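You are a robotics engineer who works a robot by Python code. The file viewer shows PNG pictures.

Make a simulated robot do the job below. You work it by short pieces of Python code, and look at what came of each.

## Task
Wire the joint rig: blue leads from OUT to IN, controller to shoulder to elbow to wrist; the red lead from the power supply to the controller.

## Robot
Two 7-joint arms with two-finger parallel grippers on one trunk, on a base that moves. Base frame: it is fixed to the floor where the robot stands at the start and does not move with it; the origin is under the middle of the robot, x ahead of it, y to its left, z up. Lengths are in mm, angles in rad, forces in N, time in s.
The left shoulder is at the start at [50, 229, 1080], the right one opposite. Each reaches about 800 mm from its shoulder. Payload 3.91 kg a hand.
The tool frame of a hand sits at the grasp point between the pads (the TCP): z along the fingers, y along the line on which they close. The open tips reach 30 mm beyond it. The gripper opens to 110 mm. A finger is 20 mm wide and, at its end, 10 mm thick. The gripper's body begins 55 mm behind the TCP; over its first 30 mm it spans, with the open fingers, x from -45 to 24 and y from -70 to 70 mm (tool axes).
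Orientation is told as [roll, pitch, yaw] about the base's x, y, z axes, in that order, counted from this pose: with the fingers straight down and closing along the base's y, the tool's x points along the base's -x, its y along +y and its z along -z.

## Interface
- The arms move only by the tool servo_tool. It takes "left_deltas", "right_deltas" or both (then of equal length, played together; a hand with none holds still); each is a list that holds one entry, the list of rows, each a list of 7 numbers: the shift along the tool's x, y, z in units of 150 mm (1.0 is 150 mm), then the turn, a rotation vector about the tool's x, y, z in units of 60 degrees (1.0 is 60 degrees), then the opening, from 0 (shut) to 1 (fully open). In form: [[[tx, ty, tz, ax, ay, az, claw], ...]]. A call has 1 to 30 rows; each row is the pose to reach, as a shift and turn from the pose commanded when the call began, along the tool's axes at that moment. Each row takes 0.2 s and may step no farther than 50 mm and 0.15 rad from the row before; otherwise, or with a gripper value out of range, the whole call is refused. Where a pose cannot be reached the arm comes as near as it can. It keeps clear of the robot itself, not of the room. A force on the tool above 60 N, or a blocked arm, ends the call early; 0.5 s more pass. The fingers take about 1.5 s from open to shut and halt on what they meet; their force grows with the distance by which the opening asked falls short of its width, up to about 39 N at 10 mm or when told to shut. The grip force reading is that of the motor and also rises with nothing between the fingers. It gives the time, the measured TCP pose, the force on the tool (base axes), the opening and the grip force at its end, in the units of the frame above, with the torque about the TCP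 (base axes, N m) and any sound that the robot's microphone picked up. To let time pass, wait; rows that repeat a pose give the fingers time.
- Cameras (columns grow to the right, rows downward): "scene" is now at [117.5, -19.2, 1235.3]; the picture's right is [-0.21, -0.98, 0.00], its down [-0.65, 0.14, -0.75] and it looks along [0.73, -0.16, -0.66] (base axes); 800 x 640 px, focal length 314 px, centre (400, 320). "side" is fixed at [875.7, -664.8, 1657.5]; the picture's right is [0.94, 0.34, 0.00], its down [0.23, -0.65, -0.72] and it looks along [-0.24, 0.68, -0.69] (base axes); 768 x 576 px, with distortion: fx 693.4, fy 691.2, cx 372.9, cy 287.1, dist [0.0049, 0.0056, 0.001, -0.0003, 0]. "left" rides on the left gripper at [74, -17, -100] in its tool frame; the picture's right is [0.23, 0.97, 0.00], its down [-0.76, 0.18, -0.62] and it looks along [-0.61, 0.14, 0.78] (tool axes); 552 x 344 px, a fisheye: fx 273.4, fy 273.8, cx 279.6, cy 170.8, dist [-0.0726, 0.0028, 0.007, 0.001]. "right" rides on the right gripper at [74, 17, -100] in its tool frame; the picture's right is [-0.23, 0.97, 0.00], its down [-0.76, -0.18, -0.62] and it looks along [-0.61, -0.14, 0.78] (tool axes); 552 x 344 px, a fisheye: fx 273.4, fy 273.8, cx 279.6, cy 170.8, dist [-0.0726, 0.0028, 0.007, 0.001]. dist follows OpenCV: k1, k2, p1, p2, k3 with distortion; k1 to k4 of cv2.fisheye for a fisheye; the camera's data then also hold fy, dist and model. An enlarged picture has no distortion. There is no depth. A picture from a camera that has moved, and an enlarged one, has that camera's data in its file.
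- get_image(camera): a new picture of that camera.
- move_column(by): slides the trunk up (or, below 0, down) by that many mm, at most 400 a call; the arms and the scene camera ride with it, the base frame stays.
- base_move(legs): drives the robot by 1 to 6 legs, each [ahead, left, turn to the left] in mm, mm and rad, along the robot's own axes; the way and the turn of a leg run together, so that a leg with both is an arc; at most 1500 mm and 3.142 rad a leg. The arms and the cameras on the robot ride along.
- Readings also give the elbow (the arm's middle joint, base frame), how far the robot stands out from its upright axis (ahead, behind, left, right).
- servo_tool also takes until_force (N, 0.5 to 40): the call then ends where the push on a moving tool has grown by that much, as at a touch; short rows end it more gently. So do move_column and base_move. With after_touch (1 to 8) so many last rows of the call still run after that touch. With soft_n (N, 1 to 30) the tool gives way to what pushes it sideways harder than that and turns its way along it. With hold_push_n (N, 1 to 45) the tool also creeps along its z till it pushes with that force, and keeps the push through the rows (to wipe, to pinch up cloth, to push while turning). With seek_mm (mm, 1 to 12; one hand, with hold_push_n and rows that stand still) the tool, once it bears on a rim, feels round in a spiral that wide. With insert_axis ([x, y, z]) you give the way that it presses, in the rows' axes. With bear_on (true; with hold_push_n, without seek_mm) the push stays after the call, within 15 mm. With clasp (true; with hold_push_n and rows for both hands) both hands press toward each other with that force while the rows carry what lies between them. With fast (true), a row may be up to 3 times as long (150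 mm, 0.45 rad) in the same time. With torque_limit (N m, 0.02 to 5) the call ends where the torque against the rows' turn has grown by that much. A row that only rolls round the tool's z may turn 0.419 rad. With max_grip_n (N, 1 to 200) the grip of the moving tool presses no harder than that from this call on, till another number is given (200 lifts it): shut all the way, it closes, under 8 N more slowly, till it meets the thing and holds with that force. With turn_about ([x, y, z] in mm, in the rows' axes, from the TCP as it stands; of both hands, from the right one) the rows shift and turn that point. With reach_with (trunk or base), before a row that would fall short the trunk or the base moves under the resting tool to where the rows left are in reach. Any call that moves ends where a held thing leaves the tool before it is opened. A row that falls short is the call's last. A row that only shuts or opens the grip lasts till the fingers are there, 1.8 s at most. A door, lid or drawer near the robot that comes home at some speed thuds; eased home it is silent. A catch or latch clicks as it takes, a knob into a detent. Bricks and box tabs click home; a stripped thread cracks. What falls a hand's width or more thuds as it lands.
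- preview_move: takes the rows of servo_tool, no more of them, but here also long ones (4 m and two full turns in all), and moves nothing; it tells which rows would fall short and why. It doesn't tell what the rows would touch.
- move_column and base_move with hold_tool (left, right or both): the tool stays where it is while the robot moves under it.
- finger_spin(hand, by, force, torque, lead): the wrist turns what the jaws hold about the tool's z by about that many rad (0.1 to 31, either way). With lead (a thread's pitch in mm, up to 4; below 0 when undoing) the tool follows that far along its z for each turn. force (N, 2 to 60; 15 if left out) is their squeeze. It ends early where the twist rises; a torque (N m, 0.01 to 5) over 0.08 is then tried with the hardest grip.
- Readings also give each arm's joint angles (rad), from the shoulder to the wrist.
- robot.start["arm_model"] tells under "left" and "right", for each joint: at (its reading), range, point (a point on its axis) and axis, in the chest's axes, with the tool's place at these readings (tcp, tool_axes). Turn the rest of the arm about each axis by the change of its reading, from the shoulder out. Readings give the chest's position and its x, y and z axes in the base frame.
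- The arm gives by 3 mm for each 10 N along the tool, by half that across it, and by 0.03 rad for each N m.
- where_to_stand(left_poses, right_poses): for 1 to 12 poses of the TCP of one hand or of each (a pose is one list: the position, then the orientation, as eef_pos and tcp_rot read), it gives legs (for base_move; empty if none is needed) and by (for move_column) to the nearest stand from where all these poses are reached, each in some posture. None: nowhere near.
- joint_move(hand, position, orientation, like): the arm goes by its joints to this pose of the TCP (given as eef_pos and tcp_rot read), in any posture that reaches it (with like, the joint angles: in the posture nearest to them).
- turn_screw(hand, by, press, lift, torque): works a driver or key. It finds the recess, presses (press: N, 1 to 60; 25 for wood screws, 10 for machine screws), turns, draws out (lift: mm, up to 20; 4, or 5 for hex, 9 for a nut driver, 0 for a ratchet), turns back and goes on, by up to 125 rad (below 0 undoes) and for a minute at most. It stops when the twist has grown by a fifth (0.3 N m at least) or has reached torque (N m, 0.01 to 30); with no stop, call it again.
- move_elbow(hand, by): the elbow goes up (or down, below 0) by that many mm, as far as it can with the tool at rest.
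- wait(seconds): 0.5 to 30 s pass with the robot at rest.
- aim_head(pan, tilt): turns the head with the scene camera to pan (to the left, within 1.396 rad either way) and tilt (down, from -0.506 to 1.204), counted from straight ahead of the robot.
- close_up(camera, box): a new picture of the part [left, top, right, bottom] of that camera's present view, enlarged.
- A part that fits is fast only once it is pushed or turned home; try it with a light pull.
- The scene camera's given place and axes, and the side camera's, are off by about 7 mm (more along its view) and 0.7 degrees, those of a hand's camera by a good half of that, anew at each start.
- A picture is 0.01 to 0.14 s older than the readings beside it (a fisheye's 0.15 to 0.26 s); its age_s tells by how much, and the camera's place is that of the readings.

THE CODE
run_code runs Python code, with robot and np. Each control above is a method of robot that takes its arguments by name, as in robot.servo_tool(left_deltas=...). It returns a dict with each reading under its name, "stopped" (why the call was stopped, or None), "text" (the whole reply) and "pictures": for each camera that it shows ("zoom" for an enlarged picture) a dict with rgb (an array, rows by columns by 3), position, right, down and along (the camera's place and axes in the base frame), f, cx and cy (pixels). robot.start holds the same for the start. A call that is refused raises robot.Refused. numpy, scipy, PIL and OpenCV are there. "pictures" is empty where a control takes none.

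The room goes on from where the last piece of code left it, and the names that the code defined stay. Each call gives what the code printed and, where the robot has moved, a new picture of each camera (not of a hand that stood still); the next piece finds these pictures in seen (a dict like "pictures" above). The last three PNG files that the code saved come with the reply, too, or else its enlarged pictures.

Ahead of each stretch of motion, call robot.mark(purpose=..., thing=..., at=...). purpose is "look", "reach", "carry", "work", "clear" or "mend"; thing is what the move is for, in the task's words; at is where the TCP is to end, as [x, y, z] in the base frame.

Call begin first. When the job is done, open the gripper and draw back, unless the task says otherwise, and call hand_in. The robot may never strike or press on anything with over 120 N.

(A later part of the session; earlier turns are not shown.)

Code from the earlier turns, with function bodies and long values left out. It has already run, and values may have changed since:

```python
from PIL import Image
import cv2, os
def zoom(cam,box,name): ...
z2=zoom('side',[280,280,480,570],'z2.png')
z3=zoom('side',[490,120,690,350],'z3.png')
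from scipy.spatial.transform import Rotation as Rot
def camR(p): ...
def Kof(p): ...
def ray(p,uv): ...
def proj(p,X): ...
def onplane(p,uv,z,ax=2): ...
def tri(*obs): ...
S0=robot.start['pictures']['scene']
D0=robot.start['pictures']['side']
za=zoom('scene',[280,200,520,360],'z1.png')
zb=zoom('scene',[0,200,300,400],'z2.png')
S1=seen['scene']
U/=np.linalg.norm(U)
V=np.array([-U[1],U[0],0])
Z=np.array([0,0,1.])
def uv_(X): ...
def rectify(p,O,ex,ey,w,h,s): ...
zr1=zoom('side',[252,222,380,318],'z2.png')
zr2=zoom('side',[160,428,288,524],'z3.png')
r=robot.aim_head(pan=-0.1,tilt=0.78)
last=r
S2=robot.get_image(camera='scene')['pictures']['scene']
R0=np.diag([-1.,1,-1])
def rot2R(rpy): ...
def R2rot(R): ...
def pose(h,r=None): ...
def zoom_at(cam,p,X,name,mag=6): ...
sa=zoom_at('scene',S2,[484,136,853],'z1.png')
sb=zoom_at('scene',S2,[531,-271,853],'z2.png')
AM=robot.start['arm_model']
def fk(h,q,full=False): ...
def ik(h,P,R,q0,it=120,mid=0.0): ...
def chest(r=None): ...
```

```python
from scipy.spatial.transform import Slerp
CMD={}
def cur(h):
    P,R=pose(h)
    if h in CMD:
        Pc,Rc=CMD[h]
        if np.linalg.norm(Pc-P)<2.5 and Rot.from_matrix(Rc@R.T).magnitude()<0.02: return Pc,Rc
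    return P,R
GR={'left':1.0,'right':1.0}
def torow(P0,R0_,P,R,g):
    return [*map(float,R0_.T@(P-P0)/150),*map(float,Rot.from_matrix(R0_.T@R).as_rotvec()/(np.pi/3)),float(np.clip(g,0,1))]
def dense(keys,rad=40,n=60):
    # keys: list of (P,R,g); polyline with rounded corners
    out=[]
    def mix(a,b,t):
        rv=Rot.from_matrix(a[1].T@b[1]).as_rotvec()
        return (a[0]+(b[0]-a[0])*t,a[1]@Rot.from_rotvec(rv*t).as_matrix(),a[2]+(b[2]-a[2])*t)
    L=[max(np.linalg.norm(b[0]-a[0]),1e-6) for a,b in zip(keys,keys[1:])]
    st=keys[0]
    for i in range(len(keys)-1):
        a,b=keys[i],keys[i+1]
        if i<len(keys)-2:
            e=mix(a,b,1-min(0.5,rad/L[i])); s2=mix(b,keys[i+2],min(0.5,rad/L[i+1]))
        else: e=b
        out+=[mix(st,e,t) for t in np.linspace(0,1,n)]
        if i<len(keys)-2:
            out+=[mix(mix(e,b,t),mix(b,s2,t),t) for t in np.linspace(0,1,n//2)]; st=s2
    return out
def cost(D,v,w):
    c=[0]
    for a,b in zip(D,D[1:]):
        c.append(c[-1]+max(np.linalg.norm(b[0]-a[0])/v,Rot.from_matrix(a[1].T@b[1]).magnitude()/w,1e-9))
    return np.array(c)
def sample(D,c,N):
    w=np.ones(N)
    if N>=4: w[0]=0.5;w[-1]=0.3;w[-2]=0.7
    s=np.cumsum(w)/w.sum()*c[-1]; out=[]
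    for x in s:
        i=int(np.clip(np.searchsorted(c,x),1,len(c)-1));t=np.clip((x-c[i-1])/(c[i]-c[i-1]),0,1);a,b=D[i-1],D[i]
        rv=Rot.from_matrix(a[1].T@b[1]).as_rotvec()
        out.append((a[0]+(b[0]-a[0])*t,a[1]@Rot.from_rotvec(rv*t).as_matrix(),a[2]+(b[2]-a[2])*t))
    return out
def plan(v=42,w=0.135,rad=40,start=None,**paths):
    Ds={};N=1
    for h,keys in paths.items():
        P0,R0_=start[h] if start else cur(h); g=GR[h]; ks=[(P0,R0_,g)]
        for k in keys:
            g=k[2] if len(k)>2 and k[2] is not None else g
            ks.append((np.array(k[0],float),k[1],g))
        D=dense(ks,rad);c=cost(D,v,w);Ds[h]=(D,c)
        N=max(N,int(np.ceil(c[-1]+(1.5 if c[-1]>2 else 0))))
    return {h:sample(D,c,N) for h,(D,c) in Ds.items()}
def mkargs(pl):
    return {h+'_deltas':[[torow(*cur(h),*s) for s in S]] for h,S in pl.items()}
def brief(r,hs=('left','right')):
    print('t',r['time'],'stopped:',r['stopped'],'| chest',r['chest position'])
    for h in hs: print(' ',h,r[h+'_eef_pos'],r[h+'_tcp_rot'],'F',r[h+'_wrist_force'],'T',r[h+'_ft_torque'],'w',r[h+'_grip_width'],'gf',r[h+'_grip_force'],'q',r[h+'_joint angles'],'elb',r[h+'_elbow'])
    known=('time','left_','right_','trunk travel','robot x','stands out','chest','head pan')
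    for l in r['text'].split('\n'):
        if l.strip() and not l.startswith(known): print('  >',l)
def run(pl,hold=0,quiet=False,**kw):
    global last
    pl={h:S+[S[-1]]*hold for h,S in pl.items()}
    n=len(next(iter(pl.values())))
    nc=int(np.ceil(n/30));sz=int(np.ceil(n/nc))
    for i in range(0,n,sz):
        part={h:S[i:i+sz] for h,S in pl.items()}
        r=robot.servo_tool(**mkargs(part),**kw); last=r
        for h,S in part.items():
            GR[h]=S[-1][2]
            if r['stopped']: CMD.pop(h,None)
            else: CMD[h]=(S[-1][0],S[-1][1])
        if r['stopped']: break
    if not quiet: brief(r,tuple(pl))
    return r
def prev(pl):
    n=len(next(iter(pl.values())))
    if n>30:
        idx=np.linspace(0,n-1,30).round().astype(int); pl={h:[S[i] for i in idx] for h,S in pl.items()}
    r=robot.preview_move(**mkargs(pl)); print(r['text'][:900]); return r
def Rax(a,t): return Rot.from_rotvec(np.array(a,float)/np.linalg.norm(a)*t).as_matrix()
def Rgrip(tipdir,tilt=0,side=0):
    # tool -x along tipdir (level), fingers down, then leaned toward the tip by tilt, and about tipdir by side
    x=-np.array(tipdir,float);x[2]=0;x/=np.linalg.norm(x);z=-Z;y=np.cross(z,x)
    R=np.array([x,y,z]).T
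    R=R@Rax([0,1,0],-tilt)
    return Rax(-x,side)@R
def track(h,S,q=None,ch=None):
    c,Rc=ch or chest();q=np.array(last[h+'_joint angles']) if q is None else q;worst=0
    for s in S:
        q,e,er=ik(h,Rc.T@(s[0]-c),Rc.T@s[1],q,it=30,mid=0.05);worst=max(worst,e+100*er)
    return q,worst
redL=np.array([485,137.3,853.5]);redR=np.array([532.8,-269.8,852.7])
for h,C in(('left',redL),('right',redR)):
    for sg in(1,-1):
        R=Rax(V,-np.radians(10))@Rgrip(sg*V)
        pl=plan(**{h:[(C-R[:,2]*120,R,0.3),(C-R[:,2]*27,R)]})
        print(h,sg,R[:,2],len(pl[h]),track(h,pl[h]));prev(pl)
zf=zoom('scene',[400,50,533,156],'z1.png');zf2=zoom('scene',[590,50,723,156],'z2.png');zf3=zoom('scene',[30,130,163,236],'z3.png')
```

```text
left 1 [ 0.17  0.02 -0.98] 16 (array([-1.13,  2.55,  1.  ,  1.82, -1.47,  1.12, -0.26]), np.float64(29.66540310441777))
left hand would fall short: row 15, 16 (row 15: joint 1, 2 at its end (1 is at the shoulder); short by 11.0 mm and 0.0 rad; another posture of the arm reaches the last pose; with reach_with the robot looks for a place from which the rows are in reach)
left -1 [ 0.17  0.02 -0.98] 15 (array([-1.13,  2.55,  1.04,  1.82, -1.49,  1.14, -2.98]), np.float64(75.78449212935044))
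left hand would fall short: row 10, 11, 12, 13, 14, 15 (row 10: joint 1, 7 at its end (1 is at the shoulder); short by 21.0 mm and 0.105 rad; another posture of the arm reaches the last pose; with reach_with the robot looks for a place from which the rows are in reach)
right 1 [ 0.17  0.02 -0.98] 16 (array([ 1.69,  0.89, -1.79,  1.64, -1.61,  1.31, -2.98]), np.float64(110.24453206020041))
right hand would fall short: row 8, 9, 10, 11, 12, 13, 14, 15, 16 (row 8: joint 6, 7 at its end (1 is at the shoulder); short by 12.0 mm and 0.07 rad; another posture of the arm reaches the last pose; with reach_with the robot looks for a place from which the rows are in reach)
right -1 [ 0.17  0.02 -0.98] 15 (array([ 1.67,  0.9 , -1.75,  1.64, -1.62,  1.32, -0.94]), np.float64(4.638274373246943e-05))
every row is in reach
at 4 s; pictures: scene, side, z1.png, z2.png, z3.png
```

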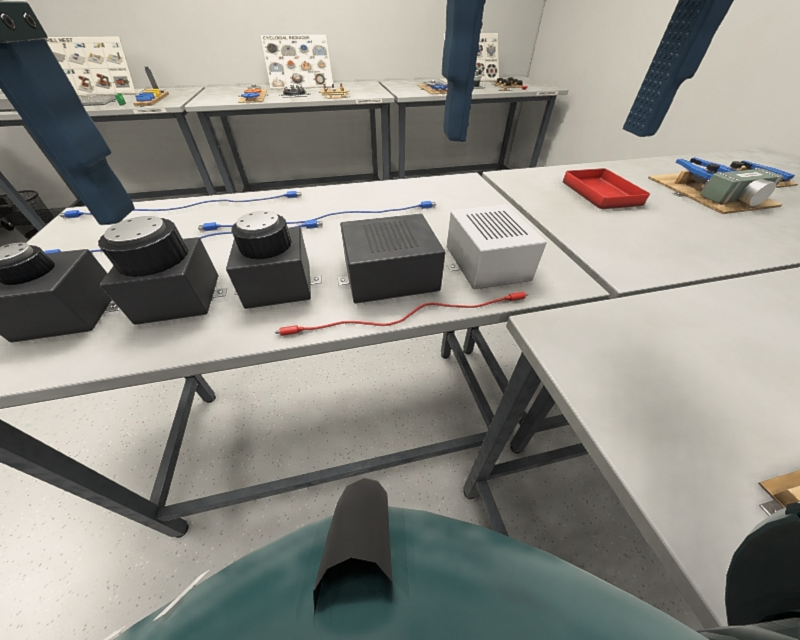

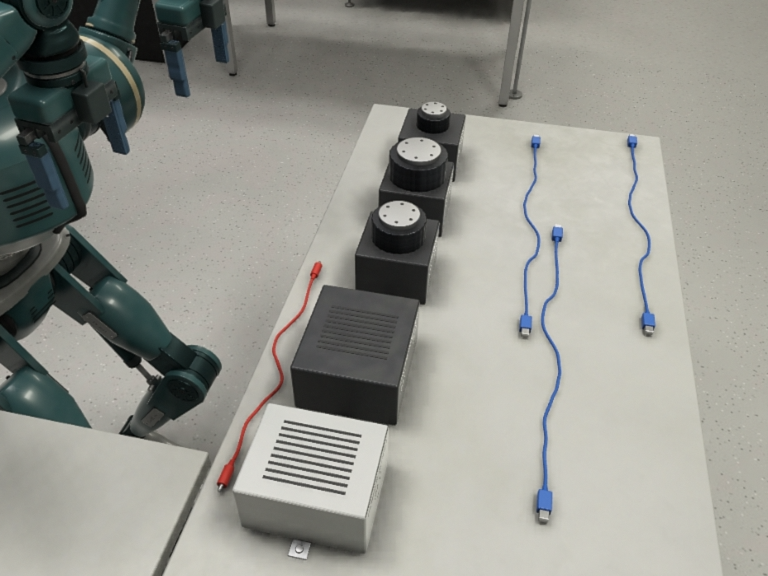

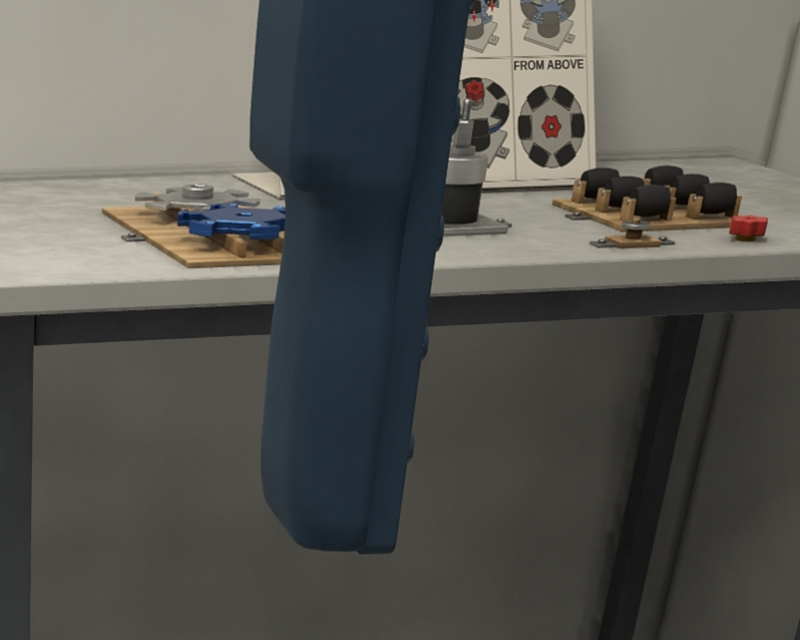

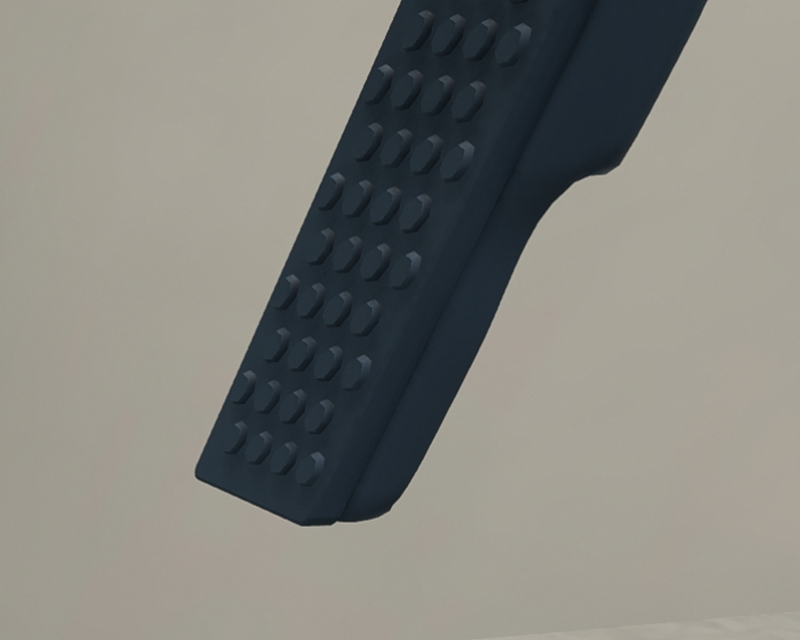

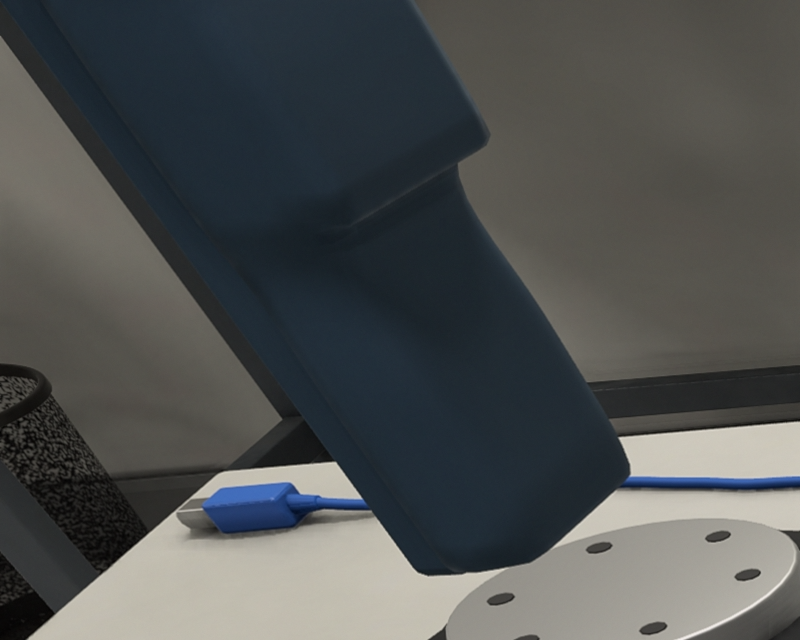

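```python
RgL=Rax(V,-np.radians(7))@Rgrip(V);RgR=Rax(V,-np.radians(10))@Rgrip(-V)
c,Rc=chest()
PpreL=redL-RgL[:,2]*200
for seed in([1.67,0.9,-1.75,1.64,-1.62,1.32,-0.94],[1.67,0.9,-1.75,1.64,-1.62,1.32,0.94],[1.3,0.9,-1.3,1.64,-1.62,1.32,0]):
    q,e,er=ik('left',PpreL-c,RgL,seed,mid=0.05);print(q,e,er,fk('left',q,True)[2][3]+c)
qL,_,_=ik('left',PpreL-c,RgL,[1.67,0.9,-1.75,1.64,-1.62,1.32,-0.94],mid=0.05)
q0=np.array(last['left_joint angles'])
for t in np.linspace(0,1,9):
    P,R,pts,_=fk('left',q0+(qL-q0)*t,True);print(P+c,R[:,2],pts[3]+c)
```

```text
[ 2.07  0.61 -1.7   1.72 -1.26  1.62 -0.36] 9.786797135816718e-06 3.3789350172828634e-08 [ 286.71  389.14 1204.29]
[ 2.06  0.61 -1.69  1.72 -1.27  1.63 -0.36] 1.0009144641203693e-05 3.449217845724312e-08 [ 287.47  389.33 1202.58]
[ 2.    0.61 -1.61  1.72 -1.31  1.68 -0.34] 1.1988111343247281e-05 4.0679803255016406e-08 [ 293.3   390.34 1189.17]
[ 297.67  190.67 1184.42] [ 0. -0. -1.] [  96.39  409.73 1328.5 ]
[ 306.86  286.82 1199.81] [ 0.15 -0.17 -0.98] [  39.16  466.09 1280.06]
[ 310.96  358.85 1178.38] [ 0.24 -0.34 -0.91] [  14.42  508.25 1210.36]
[ 330.39  387.38 1134.01] [ 0.25 -0.5  -0.83] [  28.45  532.9  1138.58]
[ 366.88  366.99 1090.68] [ 0.19 -0.61 -0.77] [  76.83  538.26 1084.72]
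[ 406.16  308.06 1063.86] [ 0.09 -0.63 -0.77] [ 145.55  524.29 1063.67]
[ 433.52  232.96 1052.79] [-0.   -0.53 -0.85] [ 215.25  492.65 1081.14]
[ 447.79  168.1  1048.9 ] [-0.   -0.31 -0.95] [ 266.87  446.34 1132.4 ]
[ 460.8   134.4  1052.01] [ 0.12  0.01 -0.99] [ 286.71  389.14 1204.29]
at 4 s; pictures: none, as the robot has not moved
```

```python
robot.mark(purpose='reach',thing='red lead',at=list(map(float,redR-RgR[:,2]*27)))
r=run(plan(right=[(redR-RgR[:,2]*170,RgR,0.3),(redR-RgR[:,2]*75,RgR,0.25)]))
robot.mark(purpose='reach',thing='red lead',at=list(map(float,redL-RgL[:,2]*26)))
last=robot.joint_move(hand='left',position=list(map(float,PpreL)),orientation=list(map(float,R2rot(RgL))),like=list(map(float,qL)));brief(last)
r=run(plan(v=30,left=[(redL-RgL[:,2]*75,RgL,0.25)]))
```

```text
t 7.1 stopped: None | chest [-1.2, -0.6, 1079.4]
  right [520.1, -270.9, 924.8] [0.174, 0.001, -1.452] F [-0.8, -0.1, 0.0] T [-0.01, -0.04, -0.03] w 27.2 gf 0.1 q [2.007, 0.862, -2.07, 1.663, -1.407, 1.25, -0.956] elb [251.7, -451.7, 1160.7]
  > right joints allow a turn about the tool's z of: [4.014, -1.92]
Traceback (most recent call last):
  File "code10", line 5, in <module>
    last=robot.joint_move(hand='left',position=list(map(float,PpreL)),orientation=list(map(float,R2rot(RgL))),like=list(map(float,qL)));brief(last)
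Refused: it found no way there; nothing moved
at 7 s; pictures: scene, right, side
```

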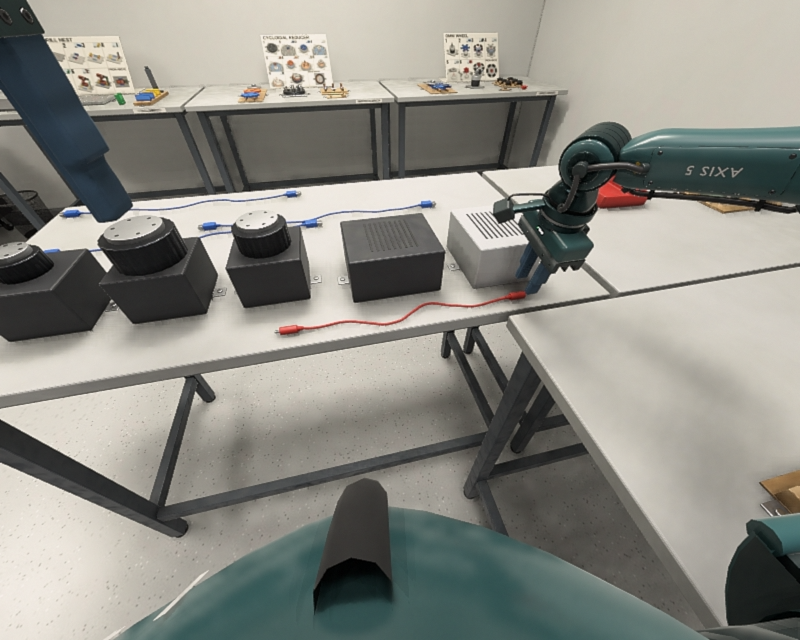

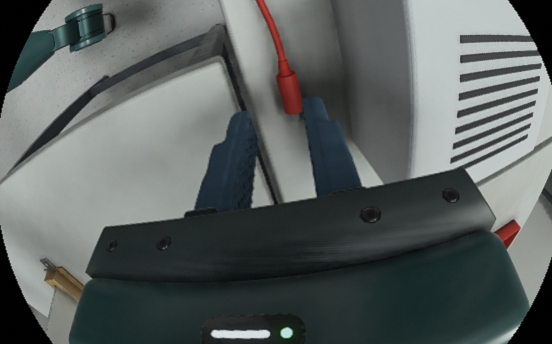

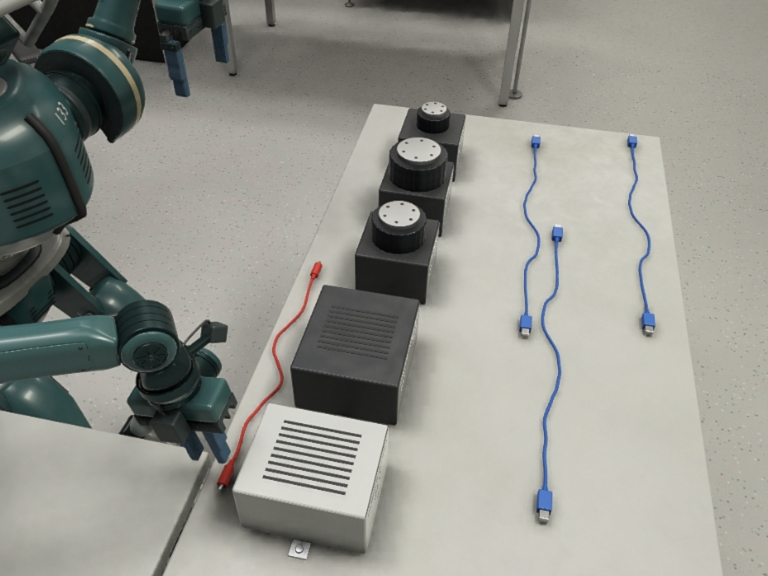

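```python
c,Rc=chest();q0=np.array(last['left_joint angles']);Pst=pose('left')[0]
def dev(q1,P1):
    w=0;zm=1e9
    for t in np.linspace(0,1,21):
        P=fk('left',q0+(q1-q0)*t)[0]+c;d=P1-Pst;s=np.clip((P-Pst)@d/(d@d),0,1);w=max(w,np.linalg.norm(P-Pst-s*d));zm=min(zm,P[2])
    return w,zm
for P1 in([460,134,1050],[450,200,1050],[440,230,1060],[450,170,1030],[460,150,1010]):
    P1=np.array(P1,float)
    for seed in([2.07,0.61,-1.7,1.72,-1.26,1.62,-0.36],[1.7,0.8,-1.4,1.72,-1.4,1.7,-0.36]):
        q,e,er=ik('left',P1-c,RgL,seed);print(P1,q,round(e,1),dev(q,P1))
```

```text
[ 460.  134. 1050.] [ 2.06  0.6  -1.71  1.71 -1.27  1.62 -0.36] 0.0 (np.float64(210.08043275781802), np.float64(1046.7480832040792))
[ 460.  134. 1050.] [ 1.83  0.6  -1.4   1.71 -1.43  1.81 -0.32] 0.0 (np.float64(222.76663848380056), np.float64(1040.2600430073317))
[ 450.  200. 1050.] [ 2.08  0.8  -1.72  1.8  -1.28  1.65 -0.46] 0.0 (np.float64(202.4434229934892), np.float64(1044.0693483887587))
[ 450.  200. 1050.] [ 1.82  0.79 -1.38  1.8  -1.42  1.84 -0.42] 0.0 (np.float64(210.42725257106264), np.float64(1040.5057650388517))
[ 440.  230. 1060.] [ 2.11  0.88 -1.71  1.82 -1.28  1.7  -0.52] 0.0 (np.float64(194.957339197915), np.float64(1051.290271622495))
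[ 440.  230. 1060.] [ 1.84  0.88 -1.37  1.82 -1.4   1.87 -0.47] 0.0 (np.float64(200.50326764856703), np.float64(1049.0915681815868))
[ 450.  170. 1030.] [ 2.05  0.73 -1.73  1.81 -1.3   1.6  -0.39] 0.0 (np.float64(204.62955357500027), np.float64(1028.1781488080844))
[ 450.  170. 1030.] [ 1.79  0.73 -1.41  1.81 -1.45  1.79 -0.35] 0.0 (np.float64(214.43156627902056), np.float64(1025.1531731308903))
[ 460.  150. 1010.] [ 2.01  0.67 -1.75  1.78 -1.33  1.55 -0.36] 0.0 (np.float64(209.36788246125684), np.float64(1009.3186734048625))
[ 460.  150. 1010.] [ 1.76  0.67 -1.43  1.78 -1.48  1.75 -0.33] 0.0 (np.float64(220.87760138044732), np.float64(1007.3280491644218))
at 7 s; pictures: none, as the robot has not moved
```

```python
P1=np.array([420,250,1080.]);q,e,er=ik('left',P1-c,RgL,[2.25,0.9,-1.85,1.82,-1.2,1.6,-0.52]);print(q,e,dev(q,P1))
robot.mark(purpose='reach',thing='red lead',at=list(map(float,redL-RgL[:,2]*26)))
last=robot.joint_move(hand='left',position=list(map(float,P1)),orientation=list(map(float,R2rot(RgL))),like=list(map(float,q)));brief(last)
r=run(plan(v=36,left=[(redL-RgL[:,2]*170,RgL,0.35),(redL-RgL[:,2]*75,RgL,0.25)]))
```

```text
[ 2.29  0.94 -1.85  1.86 -1.19  1.69 -0.56] 0.0003066227056442435 (np.float64(181.92986286178598), np.float64(1068.220315927))
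t 12.1 stopped: None | chest [-1.1, -0.6, 1079.9]
  left [418.3, 250.1, 1081.0] [-0.121, 0.0, 1.689] F [0.1, 0.7, 0.9] T [0.02, 0.0, 0.02] w 110.0 gf 0.0 q [2.232, 0.948, -1.773, 1.866, -1.215, 1.721, -0.543] elb [208.7, 469.5, 1198.6]
  right [520.2, -270.6, 925.0] [0.174, 0.001, -1.452] F [-0.4, -0.6, 0.1] T [-0.03, -0.01, 0.06] w 27.2 gf 0.1 q [2.004, 0.862, -2.066, 1.663, -1.408, 1.25, -0.955] elb [251.7, -451.7, 1160.7]
t 14.1 stopped: None | chest [0.3, -0.1, 1079.9]
  left [477.7, 137.0, 925.5] [-0.12, -0.004, 1.692] F [0.8, 0.5, 0.9] T [0.02, -0.01, 0.03] w 27.2 gf 0.0 q [1.911, 0.597, -1.901, 1.768, -1.436, 1.353, -0.325] elb [303.9, 388.8, 1163.9]
  > left joints allow a turn about the tool's z of: [2.618, -3.316]
at 14 s; pictures: scene, left, side
```

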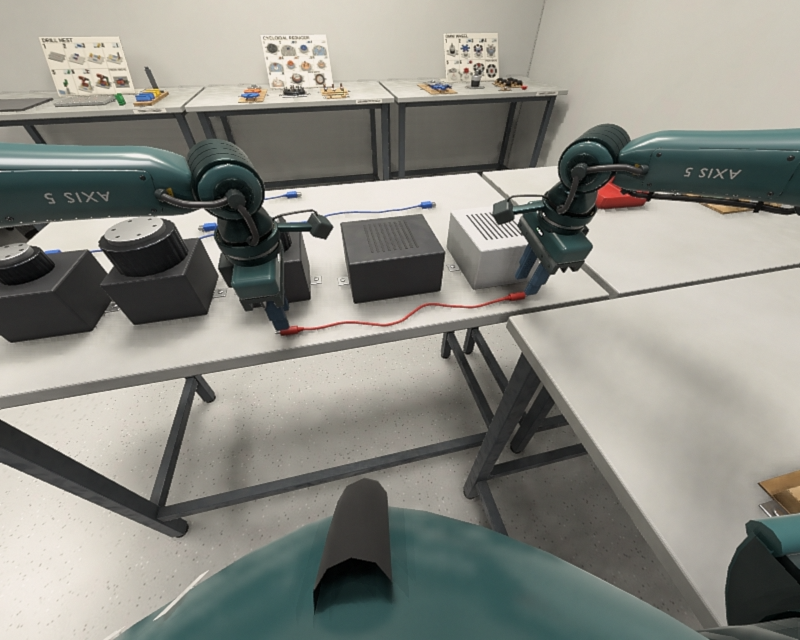

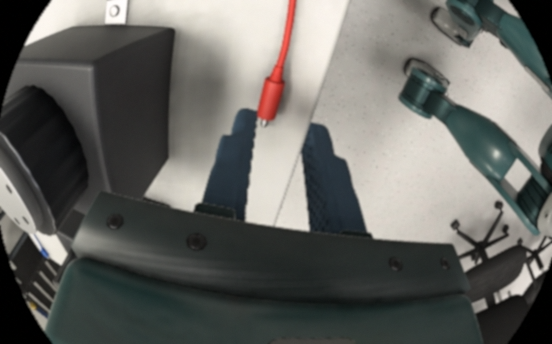

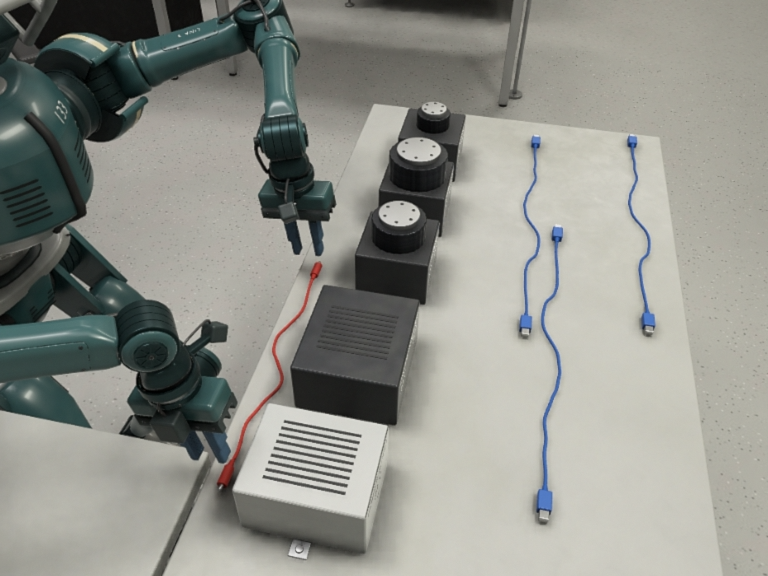

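```python
def fresh(cam): return robot.get_image(camera=cam)['pictures'][cam]
def ppin(p,X):
    X=np.atleast_2d(X)
    if 'dist' in p: return proj(p,X)
    c=(X-p['position'])@camR(p); return np.stack([p['f']*c[:,0]/c[:,2]+p['cx'],p.get('fy',p['f'])*c[:,1]/c[:,2]+p['cy']],1)
def fingerlines(h,r=None):
    r=r or last;P,R=pose(h,r);w=r[h+'_grip_width']/2;L=[]
    for s in(1,-1):
        pts=np.array([[10,s*w,0],[10,s*w,30],[-10,s*w,30],[-10,s*w,0]]);L.append(P+pts@R.T)
    return L
def overlay(p,name,lines=(),pts=(),scale=1,gain=1.0):
    im=np.clip(255*(p['rgb']/255.)**(1/gain),0,255).astype(np.uint8).copy()
    if scale!=1: im=cv2.resize(im,None,fx=scale,fy=scale,interpolation=cv2.INTER_CUBIC)
    for L in lines:
        uv=(ppin(p,L)+.5)*scale-.5;cv2.polylines(im,[np.round(uv*16).astype(np.int32)],False,(255,255,0),1,cv2.LINE_AA,4)
    for X in pts:
        uv=(ppin(p,X)[0]+.5)*scale-.5;cv2.drawMarker(im,tuple(np.round(uv).astype(int)),(0,255,0),cv2.MARKER_CROSS,10,1)
    if name: Image.fromarray(im).save(name)
    return im
HL=fresh('left');HR=fresh('right');S3=fresh('scene')
hl=zoom('left',[200,60,370,166],'z1.png');hr=zoom('right',[195,50,365,156],'z2.png')
overlay(hl,'z1.png',fingerlines('left'),[redL,[482.27,159.26,854.39],[487.69,113.22,854.2]],scale=1.5,gain=1.4)
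overlay(hr,'z2.png',fingerlines('right'),[redR,[535.69,-291.93,852.53],[529.64,-245.46,853.17]],scale=1.5,gain=1.4)
da=zoom_at('side',D0,pose('left')[0]-Z*30,'z3.png');db=zoom_at('side',D0,pose('right')[0]-Z*30,'z3.png')
sa2=zoom_at('scene',S3,pose('left')[0]-Z*30,'z3.png');sb2=zoom_at('scene',S3,pose('right')[0]-Z*30,'z3.png')
ims=[overlay(p,None,fingerlines(h),gain=1.4) for p,h in((da,'left'),(db,'right'),(sa2,'left'),(sb2,'right'))]
Image.fromarray(np.vstack([np.hstack([i[88:488,184:584] for i in ims[:2]]),np.hstack([i[120:520,200:600] for i in ims[2:]])])).save('z3.png')
```

```text
at 14 s; pictures: z1.png, z2.png, z3.png
```

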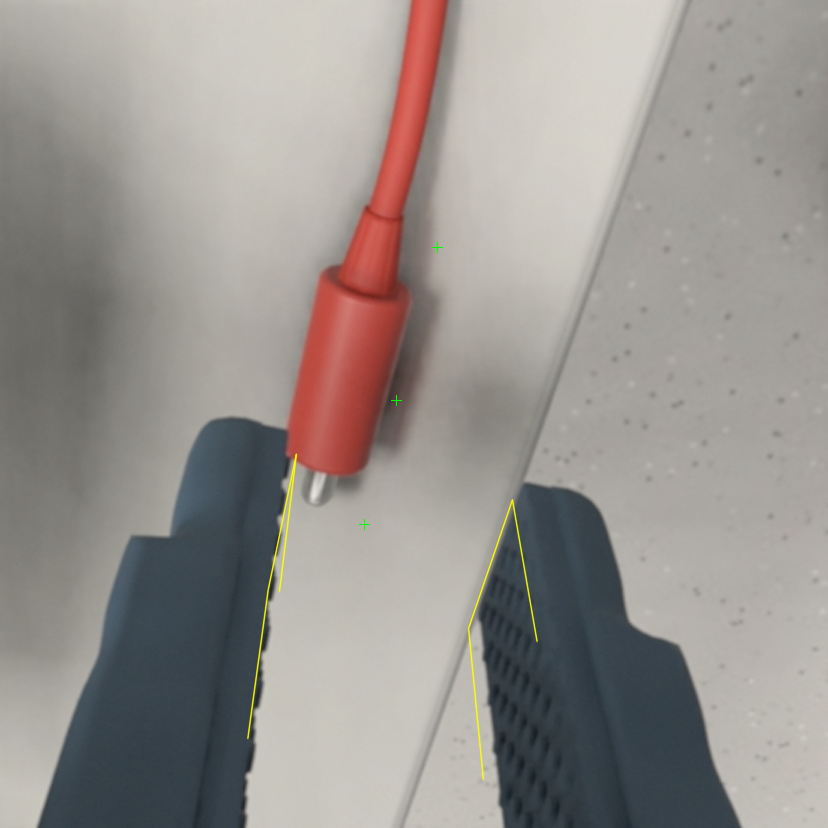

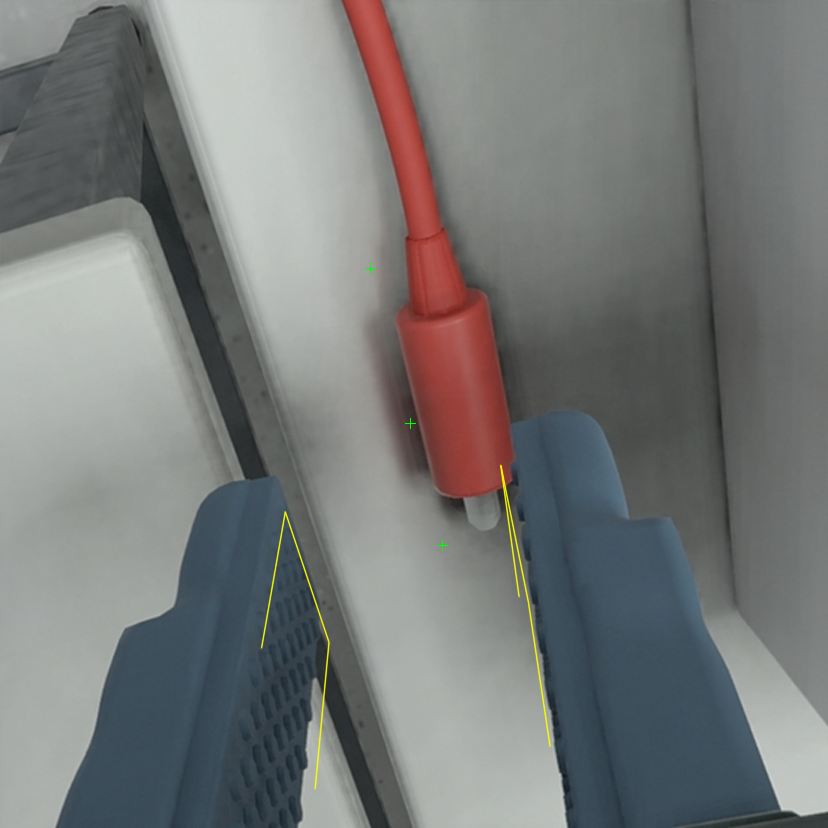

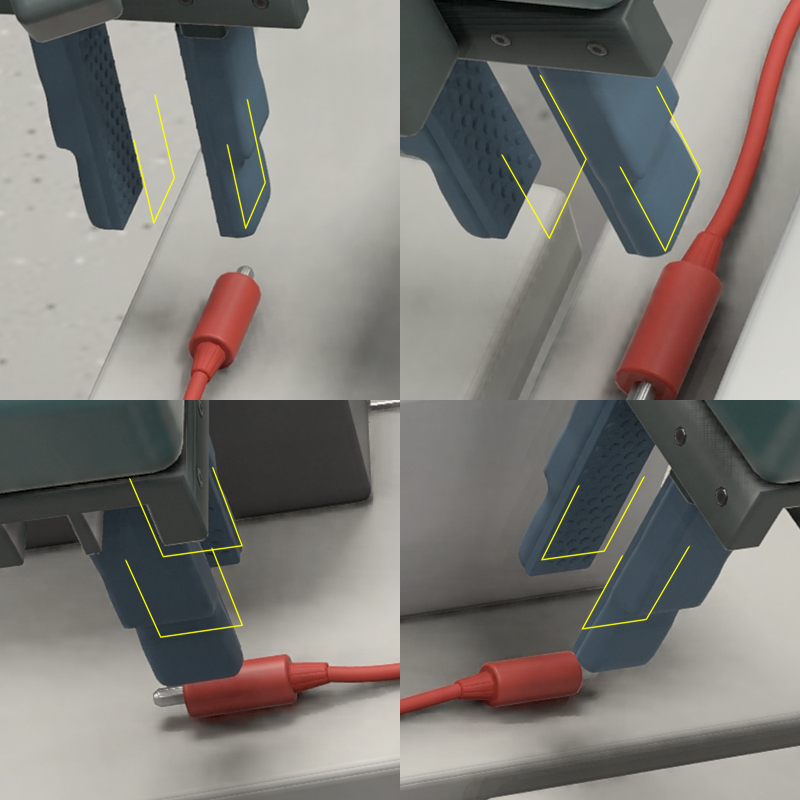

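```python
from scipy.optimize import least_squares
CAMS=['scene','side','left','right']
CAL={c:np.zeros(6) for c in CAMS}
def corr(p,cam,cal=None):
    d=CAL[cam] if cal is None else cal
    R=camR(p);q=dict(p);q['position']=np.array(p['position'],float)+R@d[:3]
    R2=R@Rot.from_rotvec(d[3:]/1000).as_matrix();q['right'],q['down'],q['along']=R2.T
    return q
OBS=[]  # (cam,pic,uv,pt,sig)
def sc(uv,s): return ((uv[0]+.5)/s-.5,(uv[1]+.5)/s-.5)
def fin(h,r,sx,sy): P,R=pose(h,r);return ('fin',P,R,sx,sy,r[h+'_grip_width']/2)
def ob(cam,p,uv,pt,sig=3): OBS.append((cam,p,np.array(uv,float),pt,sig))
r_h=last;r_s=robot.start
ob('left',hl,sc((523,484),1.5),fin('left',r_h,1,1));ob('left',hl,sc((288,430),1.5),fin('left',r_h,1,-1))
ob('right',hr,sc((276,476),1.5),fin('right',r_h,1,-1));ob('right',hr,sc((511,424),1.5),fin('right',r_h,1,1))
ob('left',hl,sc((317,497),1.5),'Ltip');ob('left',hl,sc((385,214),1.5),'Lboot')
ob('right',hr,sc((484,520),1.5),'Rtip');ob('right',hr,sc((425,237),1.5),'Rboot')
ob('side',da,(124+184,228+88),fin('left',r_h,1,1));ob('side',da,(144+184,186+88),fin('left',r_h,-1,1));ob('side',da,(219+184,235+88),fin('left',r_h,1,-1))
ob('side',db,(506-216,236+88),fin('right',r_h,-1,-1));ob('side',db,(541-216,164+88),fin('right',r_h,1,-1));ob('side',db,(630-216,254+88),fin('right',r_h,-1,1))
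ob('scene',sa2,(441,561-280),fin('left',r_h,1,-1));ob('scene',sb2,(333,575-280),fin('right',r_h,1,1));ob('scene',sb2,(395,567-280),fin('right',r_h,-1,1))
ob('scene',zf2,(196,474),fin('right',r_s,-1,-1),6);ob('scene',zf2,(305,524),fin('right',r_s,1,-1),6);ob('scene',zf,(394,552),fin('right',r_s,1,1),6);ob('scene',zf3,(420,573),fin('left',r_s,1,-1),6)
for n,a,b in [('Ltip',(sa,(308,323)),(zr1,(407,238))),('Lboot',(sa,(481,297)),(zr1,(361,344))),('Rtip',(sb,(445,303)),(zr2,(357,377))),('Rboot',(sb,(308,323)),(zr2,(434,191))),
   ('ps1',(za,(540,287)),(z2,(162,246))),('ps2',(za,(741,247)),(z2,(93,418))),('ps3',(za,(609,134)),(z2,(357,473))),('ps4',(za,(435,163)),(z2,(400,290))),
   ('c1',(za,(107,360)),(z2,(273,11))),('c2',(za,(424,295)),(z2,(207,173))),('c3',(za,(343,178)),(z2,(420,211))),('c4',(za,(72,221)),(z2,(463,40))),
   ('b1R',(za,(358,145)),(z2,(710,438))),('b1L',(zb,(436,217)),(z3,(303,285))),('b2R',(zb,(727,194)),(z3,(224,508))),('b3R',(zb,(669,118)),(z3,(529,503))),('b3L',(zf3,(251,507)),(z3,(489,52)))]:
    ob('scene',*a,n);ob('side',*b,n)
PTS={};FP=np.array([10,1,30.])
def bundle(verbose=True):
    global FP
    names=sorted({o[3] for o in OBS if isinstance(o[3],str)})
    for n in names:
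        if n not in PTS: PTS[n]=tri(*[(corr(o[1],o[0]),o[2]) for o in OBS if isinstance(o[3],str) and o[3]==n])[0]
    def un(x): return {c:x[6*i:6*i+6] for i,c in enumerate(CAMS)},x[24:27],{n:x[27+3*i:30+3*i] for i,n in enumerate(names)}
    pre=[(camR(o[1]),np.array(o[1]['position'],float)) for o in OBS]
    def f(x):
        cal,fp,pt=un(x);res=[];dR={c:Rot.from_rotvec(cal[c][3:]/1000).as_matrix() for c in CAMS}
        for (cam,p,uv,n,s),(R,o) in zip(OBS,pre):
            if isinstance(n,str): X=pt[n]
            else: X=n[1]+n[2]@np.array([n[3]*fp[0],n[4]*(n[5]+fp[1]),fp[2]])
            cc=((X-o)@R-cal[cam][:3])@dR[cam]
            res.append((np.array([p['f']*cc[0]/cc[2]+p['cx'],p['f']*cc[1]/cc[2]+p['cy']])-uv)/s)
        for c in CAMS: res.append(cal[c]/(np.array([5,5,7,8,8,8.])*(0.55 if c in('left','right') else 1)))
        res.append((fp-[10,1,30])/[0.5,1,1.5])
        return np.concatenate(res)
    x0=np.concatenate([CAL[c] for c in CAMS]+[FP]+[PTS[n] for n in names])
    s=least_squares(f,x0,loss='soft_l1',f_scale=2);cal,FP,pt=un(s.x);CAL.update(cal);PTS.update(pt)
    if verbose:
        print(CAL,FP,'rms',np.sqrt(np.mean(s.fun**2)))
        for i,o in enumerate(OBS):
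            e=s.fun[2*i:2*i+2]
            if np.linalg.norm(e)>1.8: print('  res',i,o[0],o[3] if isinstance(o[3],str) else 'fin',e*o[4])
bundle()
for n,X in PTS.items(): print(n,X,uv_(X))
```

```text
{'scene': array([ 3.1 , -5.37, -5.02, -2.02, -2.63, -1.96]), 'side': array([ 0.76, -2.48, -2.63,  0.13,  6.82, -9.58]), 'left': array([-0.23,  1.68,  3.82, -2.54,  0.41, -0.58]), 'right': array([-0.04,  3.93,  2.72, -1.07,  0.55, -0.16])} [ 9.54  0.77 30.51] rms 0.4173479446330492
Lboot [494.92 115.39 854.35] [505.13  55.68 854.35]
Ltip [489.6  161.75 854.04] [505.37 102.35 854.04]
Rboot [ 537.02 -246.75  855.83] [ 503.85 -308.9   855.83]
Rtip [ 542.69 -292.69  854.92] [ 504.01 -355.19  854.92]
b1L [868.14 389.73 854.23] [908.35 283.66 854.23]
b1R [ 937.62 -161.34  854.63] [ 911.76 -271.76  854.63]
b2R [856.21 140.85 855.33] [866.89  37.97 855.33]
b3L [970.19 770.81 854.72] [1055.01  649.9   854.72]
b3R [1040.96  216.41  853.82] [1059.32   91.01  853.82]
c1 [555.5   32.   935.17] [555.36 -34.33 935.17]
c2 [ 576.49 -133.61  937.42] [ 556.49 -201.26  937.42]
c3 [ 721.68 -114.06  935.96] [ 702.98 -199.12  935.96]
c4 [701.15  51.89 935.53] [702.34 -31.91 935.53]
ps1 [ 574.09 -197.73  935.3 ] [ 546.49 -264.64  935.3 ]
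ps2 [ 590.87 -323.28  935.05] [ 548.21 -391.29  935.05]
ps3 [ 747.28 -302.42  935.3 ] [ 705.98 -389.19  935.3 ]
ps4 [ 729.79 -176.63  935.38] [ 703.59 -262.21  935.38]
at 14 s; pictures: none, as the robot has not moved
```

```python
def W(u,v,z): return U*u+V*v+Z*z
redL=W(505.2,78.5,854.6);redR=W(504,-331.3,855.0)
gL=redL-RgL[:,2]*26.3;gR=redR-RgR[:,2]*27.0
robot.mark(purpose='reach',thing='red lead',at=list(map(float,gL)))
r=run(plan(v=8,rad=10,left=[(gL-RgL[:,2]*22,RgL,0.22),(gL,RgL,0.22)],right=[(gR-RgR[:,2]*22,RgR,0.22),(gR,RgR,0.22)]),until_force=6)
```

```text
t 16.6 stopped: None | chest [-0.2, 0.0, 1080.1]
  left [488.0, 136.0, 882.8] [-0.129, -0.003, 1.694] F [-0.7, 0.6, 0.1] T [0.02, 0.0, -0.02] w 25.4 gf 0.1 q [1.826, 0.579, -1.937, 1.733, -1.517, 1.278, -0.323] elb [312.8, 384.3, 1142.7]
  right [535.9, -268.8, 882.7] [0.175, -0.001, -1.454] F [-0.8, -1.0, 6.6] T [-0.04, 0.09, 0.02] w 25.3 gf 0.1 q [1.897, 0.813, -2.077, 1.59, -1.45, 1.162, -0.965] elb [267.3, -440.5, 1145.3]
  > left joints allow a turn about the tool's z of: [2.618, -3.316]
  > right joints allow a turn about the tool's z of: [4.014, -1.92]
at 17 s; pictures: scene, right, left, side
```

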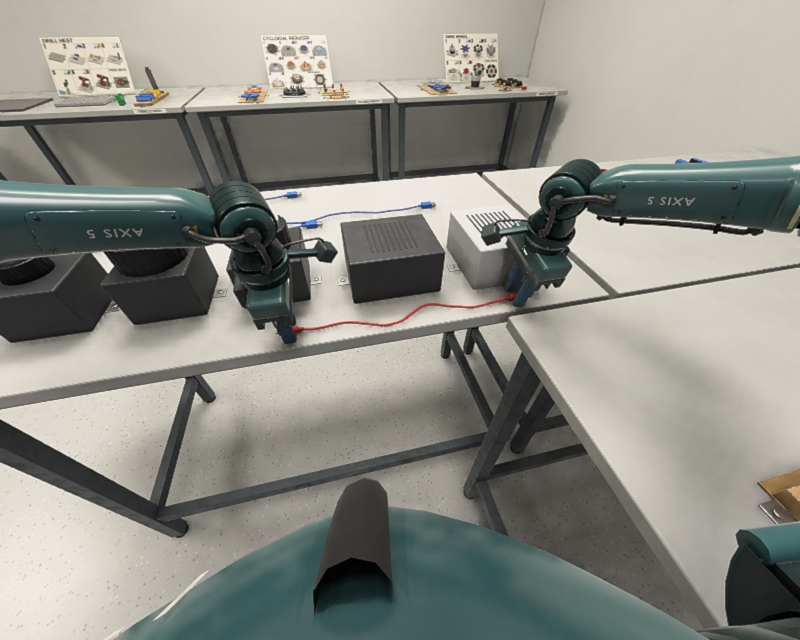

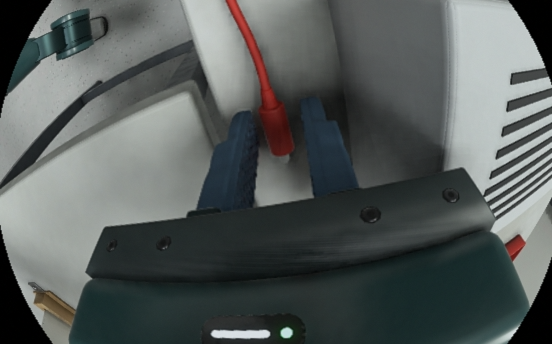

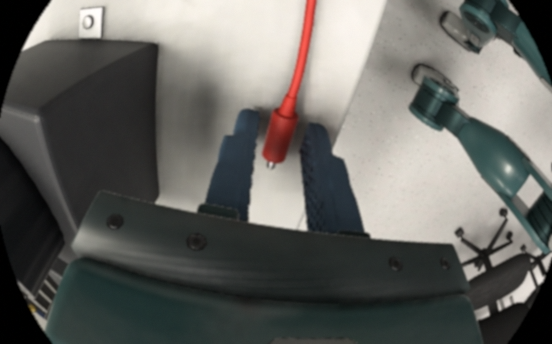

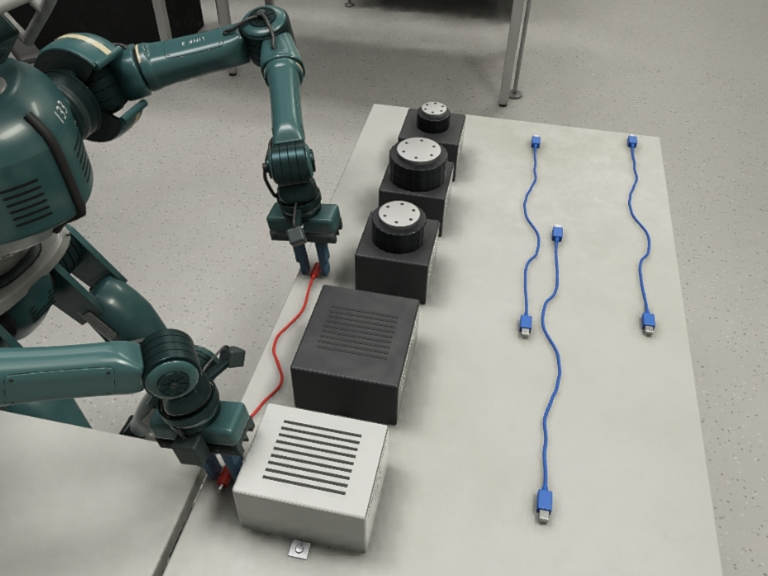

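```python
hl2=zoom('left',[200,60,370,166],'z1.png');hr2=zoom('right',[195,50,365,156],'z2.png');r_h2=last
robot.mark(purpose='reach',thing='red lead',at=list(map(float,gL)))
PL,RL=cur('left');PR,RR=cur('right')
r=run({'left':[(PL,RL,0.0)],'right':[(PR+Z*0.8,RR,0.0)]},max_grip_n=25,hold=2)
```

```text
t 18.1 stopped: None | chest [0.9, 0.7, 1077.3]
  left [488.4, 136.2, 882.4] [-0.127, 0.004, 1.686] F [-0.1, -0.4, 0.3] T [0.0, 0.01, 0.03] w 12.9 gf 22.6 q [1.854, 0.576, -1.963, 1.733, -1.491, 1.257, -0.337] elb [307.2, 386.0, 1143.9]
  right [534.5, -268.3, 882.2] [0.174, -0.001, -1.452] F [-0.6, 0.4, 0.4] T [0.01, -0.01, 0.0] w 13.0 gf 23.3 q [1.902, 0.815, -2.075, 1.592, -1.449, 1.169, -0.965] elb [267.0, -442.3, 1144.5]
  > left joints allow a turn about the tool's z of: [2.618, -3.316]
  > right joints allow a turn about the tool's z of: [4.014, -1.92]
at 18 s; pictures: scene, right, left, side, z1.png, z2.png
```

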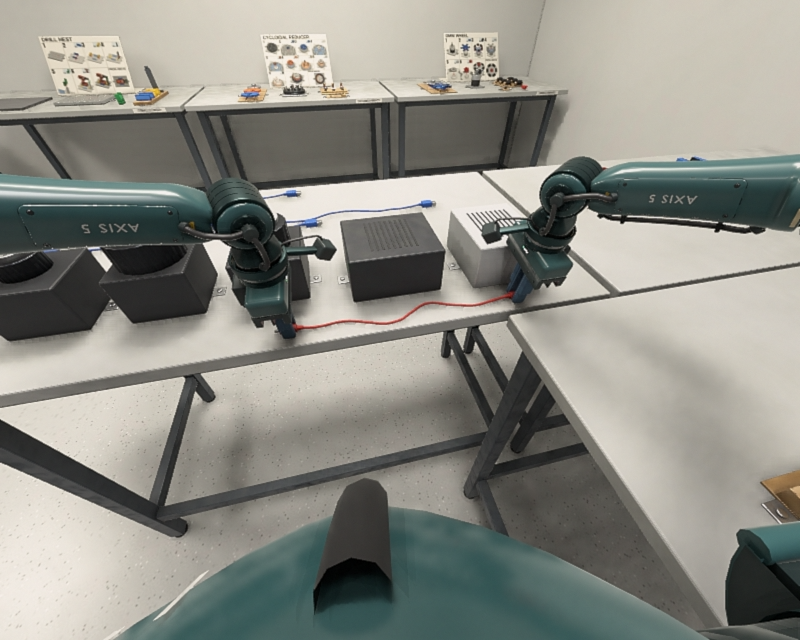

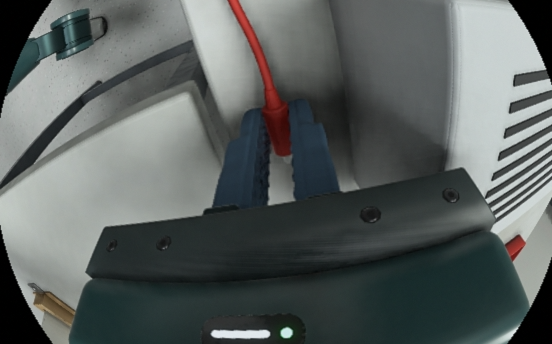

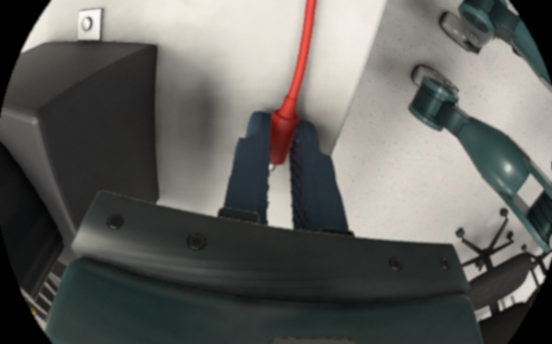

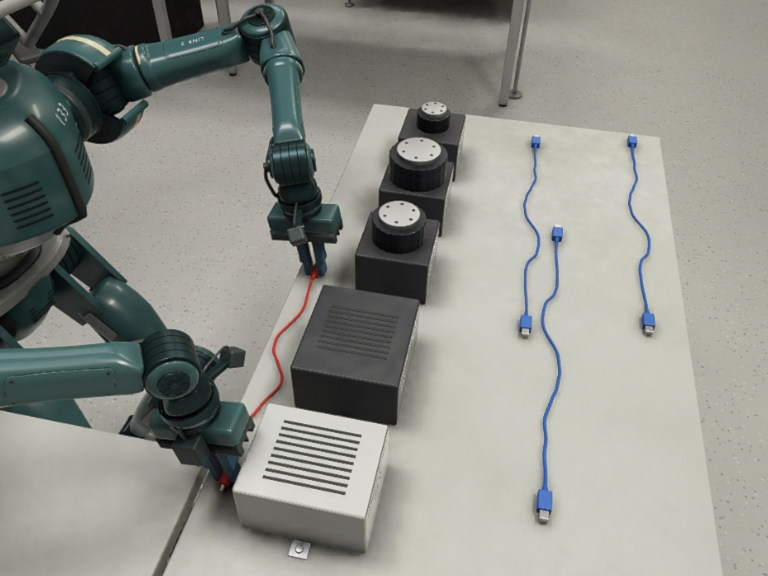

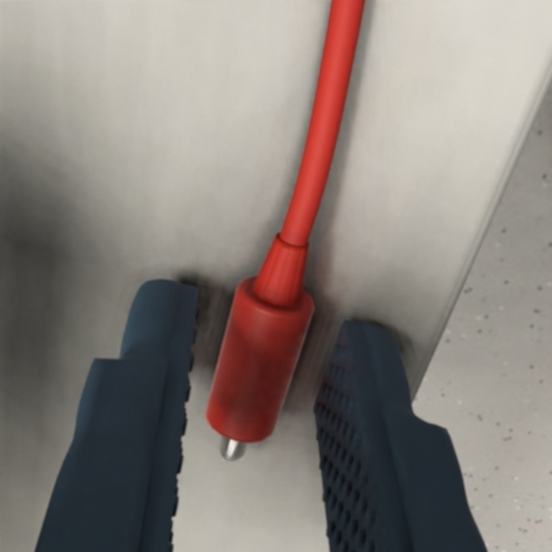

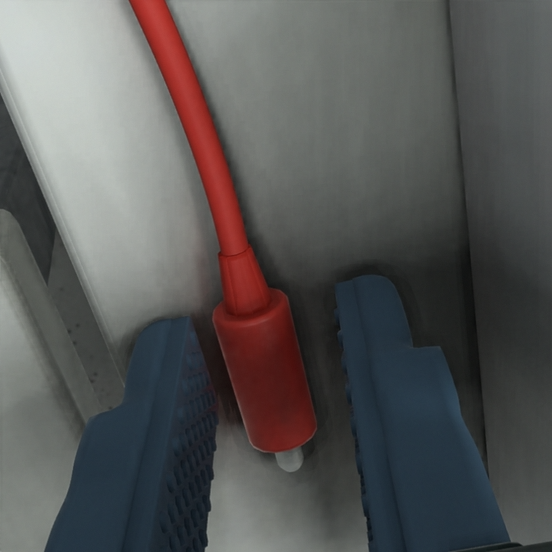

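```python
PL,RL=cur('left');PR,RR=cur('right')
RcL=Rax([0,1,0],-np.radians(7))@Rgrip([0,1,0]);RcR=Rax([0,1,0],-np.radians(10))@Rgrip([0,-1,0])
robot.mark(purpose='carry',thing='red lead',at=[410,200,1020])
pl=plan(v=32,rad=60,left=[(PL-RL[:,2]*90,RL),([410,200,1020],RcL)],right=[(PR-RR[:,2]*90,RR),([410,-200,1020],RcR)])
print([round(np.linalg.norm(a[0]-b[0])) for a,b in zip(pl['left'],pl['right'])]);prev(pl)
r=run(pl);print(r['stands out'],r['robot x, y, heading'])
```

```text
[408, 408, 406, 402, 400, 399, 399, 400, 400]
every row is in reach
t 20.4 stopped: None | chest [0.3, -0.1, 1081.1]
  left [411.0, 200.3, 1019.7] [-0.122, 0.007, 1.567] F [0.7, 0.1, 0.1] T [0.0, 0.01, 0.0] w 12.9 gf 22.7 q [2.122, 0.894, -1.803, 2.004, -1.281, 1.552, -0.496] elb [232.0, 456.5, 1186.2]
  right [409.7, -198.9, 1021.0] [0.177, -0.004, -1.567] F [0.3, -0.4, 1.6] T [0.01, 0.01, 0.0] w 13.0 gf 23.4 q [2.257, 0.871, -1.948, 2.044, -1.274, 1.452, -0.482] elb [219.5, -453.4, 1208.8]
  > left joints allow a turn about the tool's z of: [2.443, -3.665]
  > right joints allow a turn about the tool's z of: [3.665, -2.443]
[461.0, 295.0, 523.0, 521.0] [-2.6, 1.0, -0.001]
at 20 s; pictures: scene, right, left, side
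```

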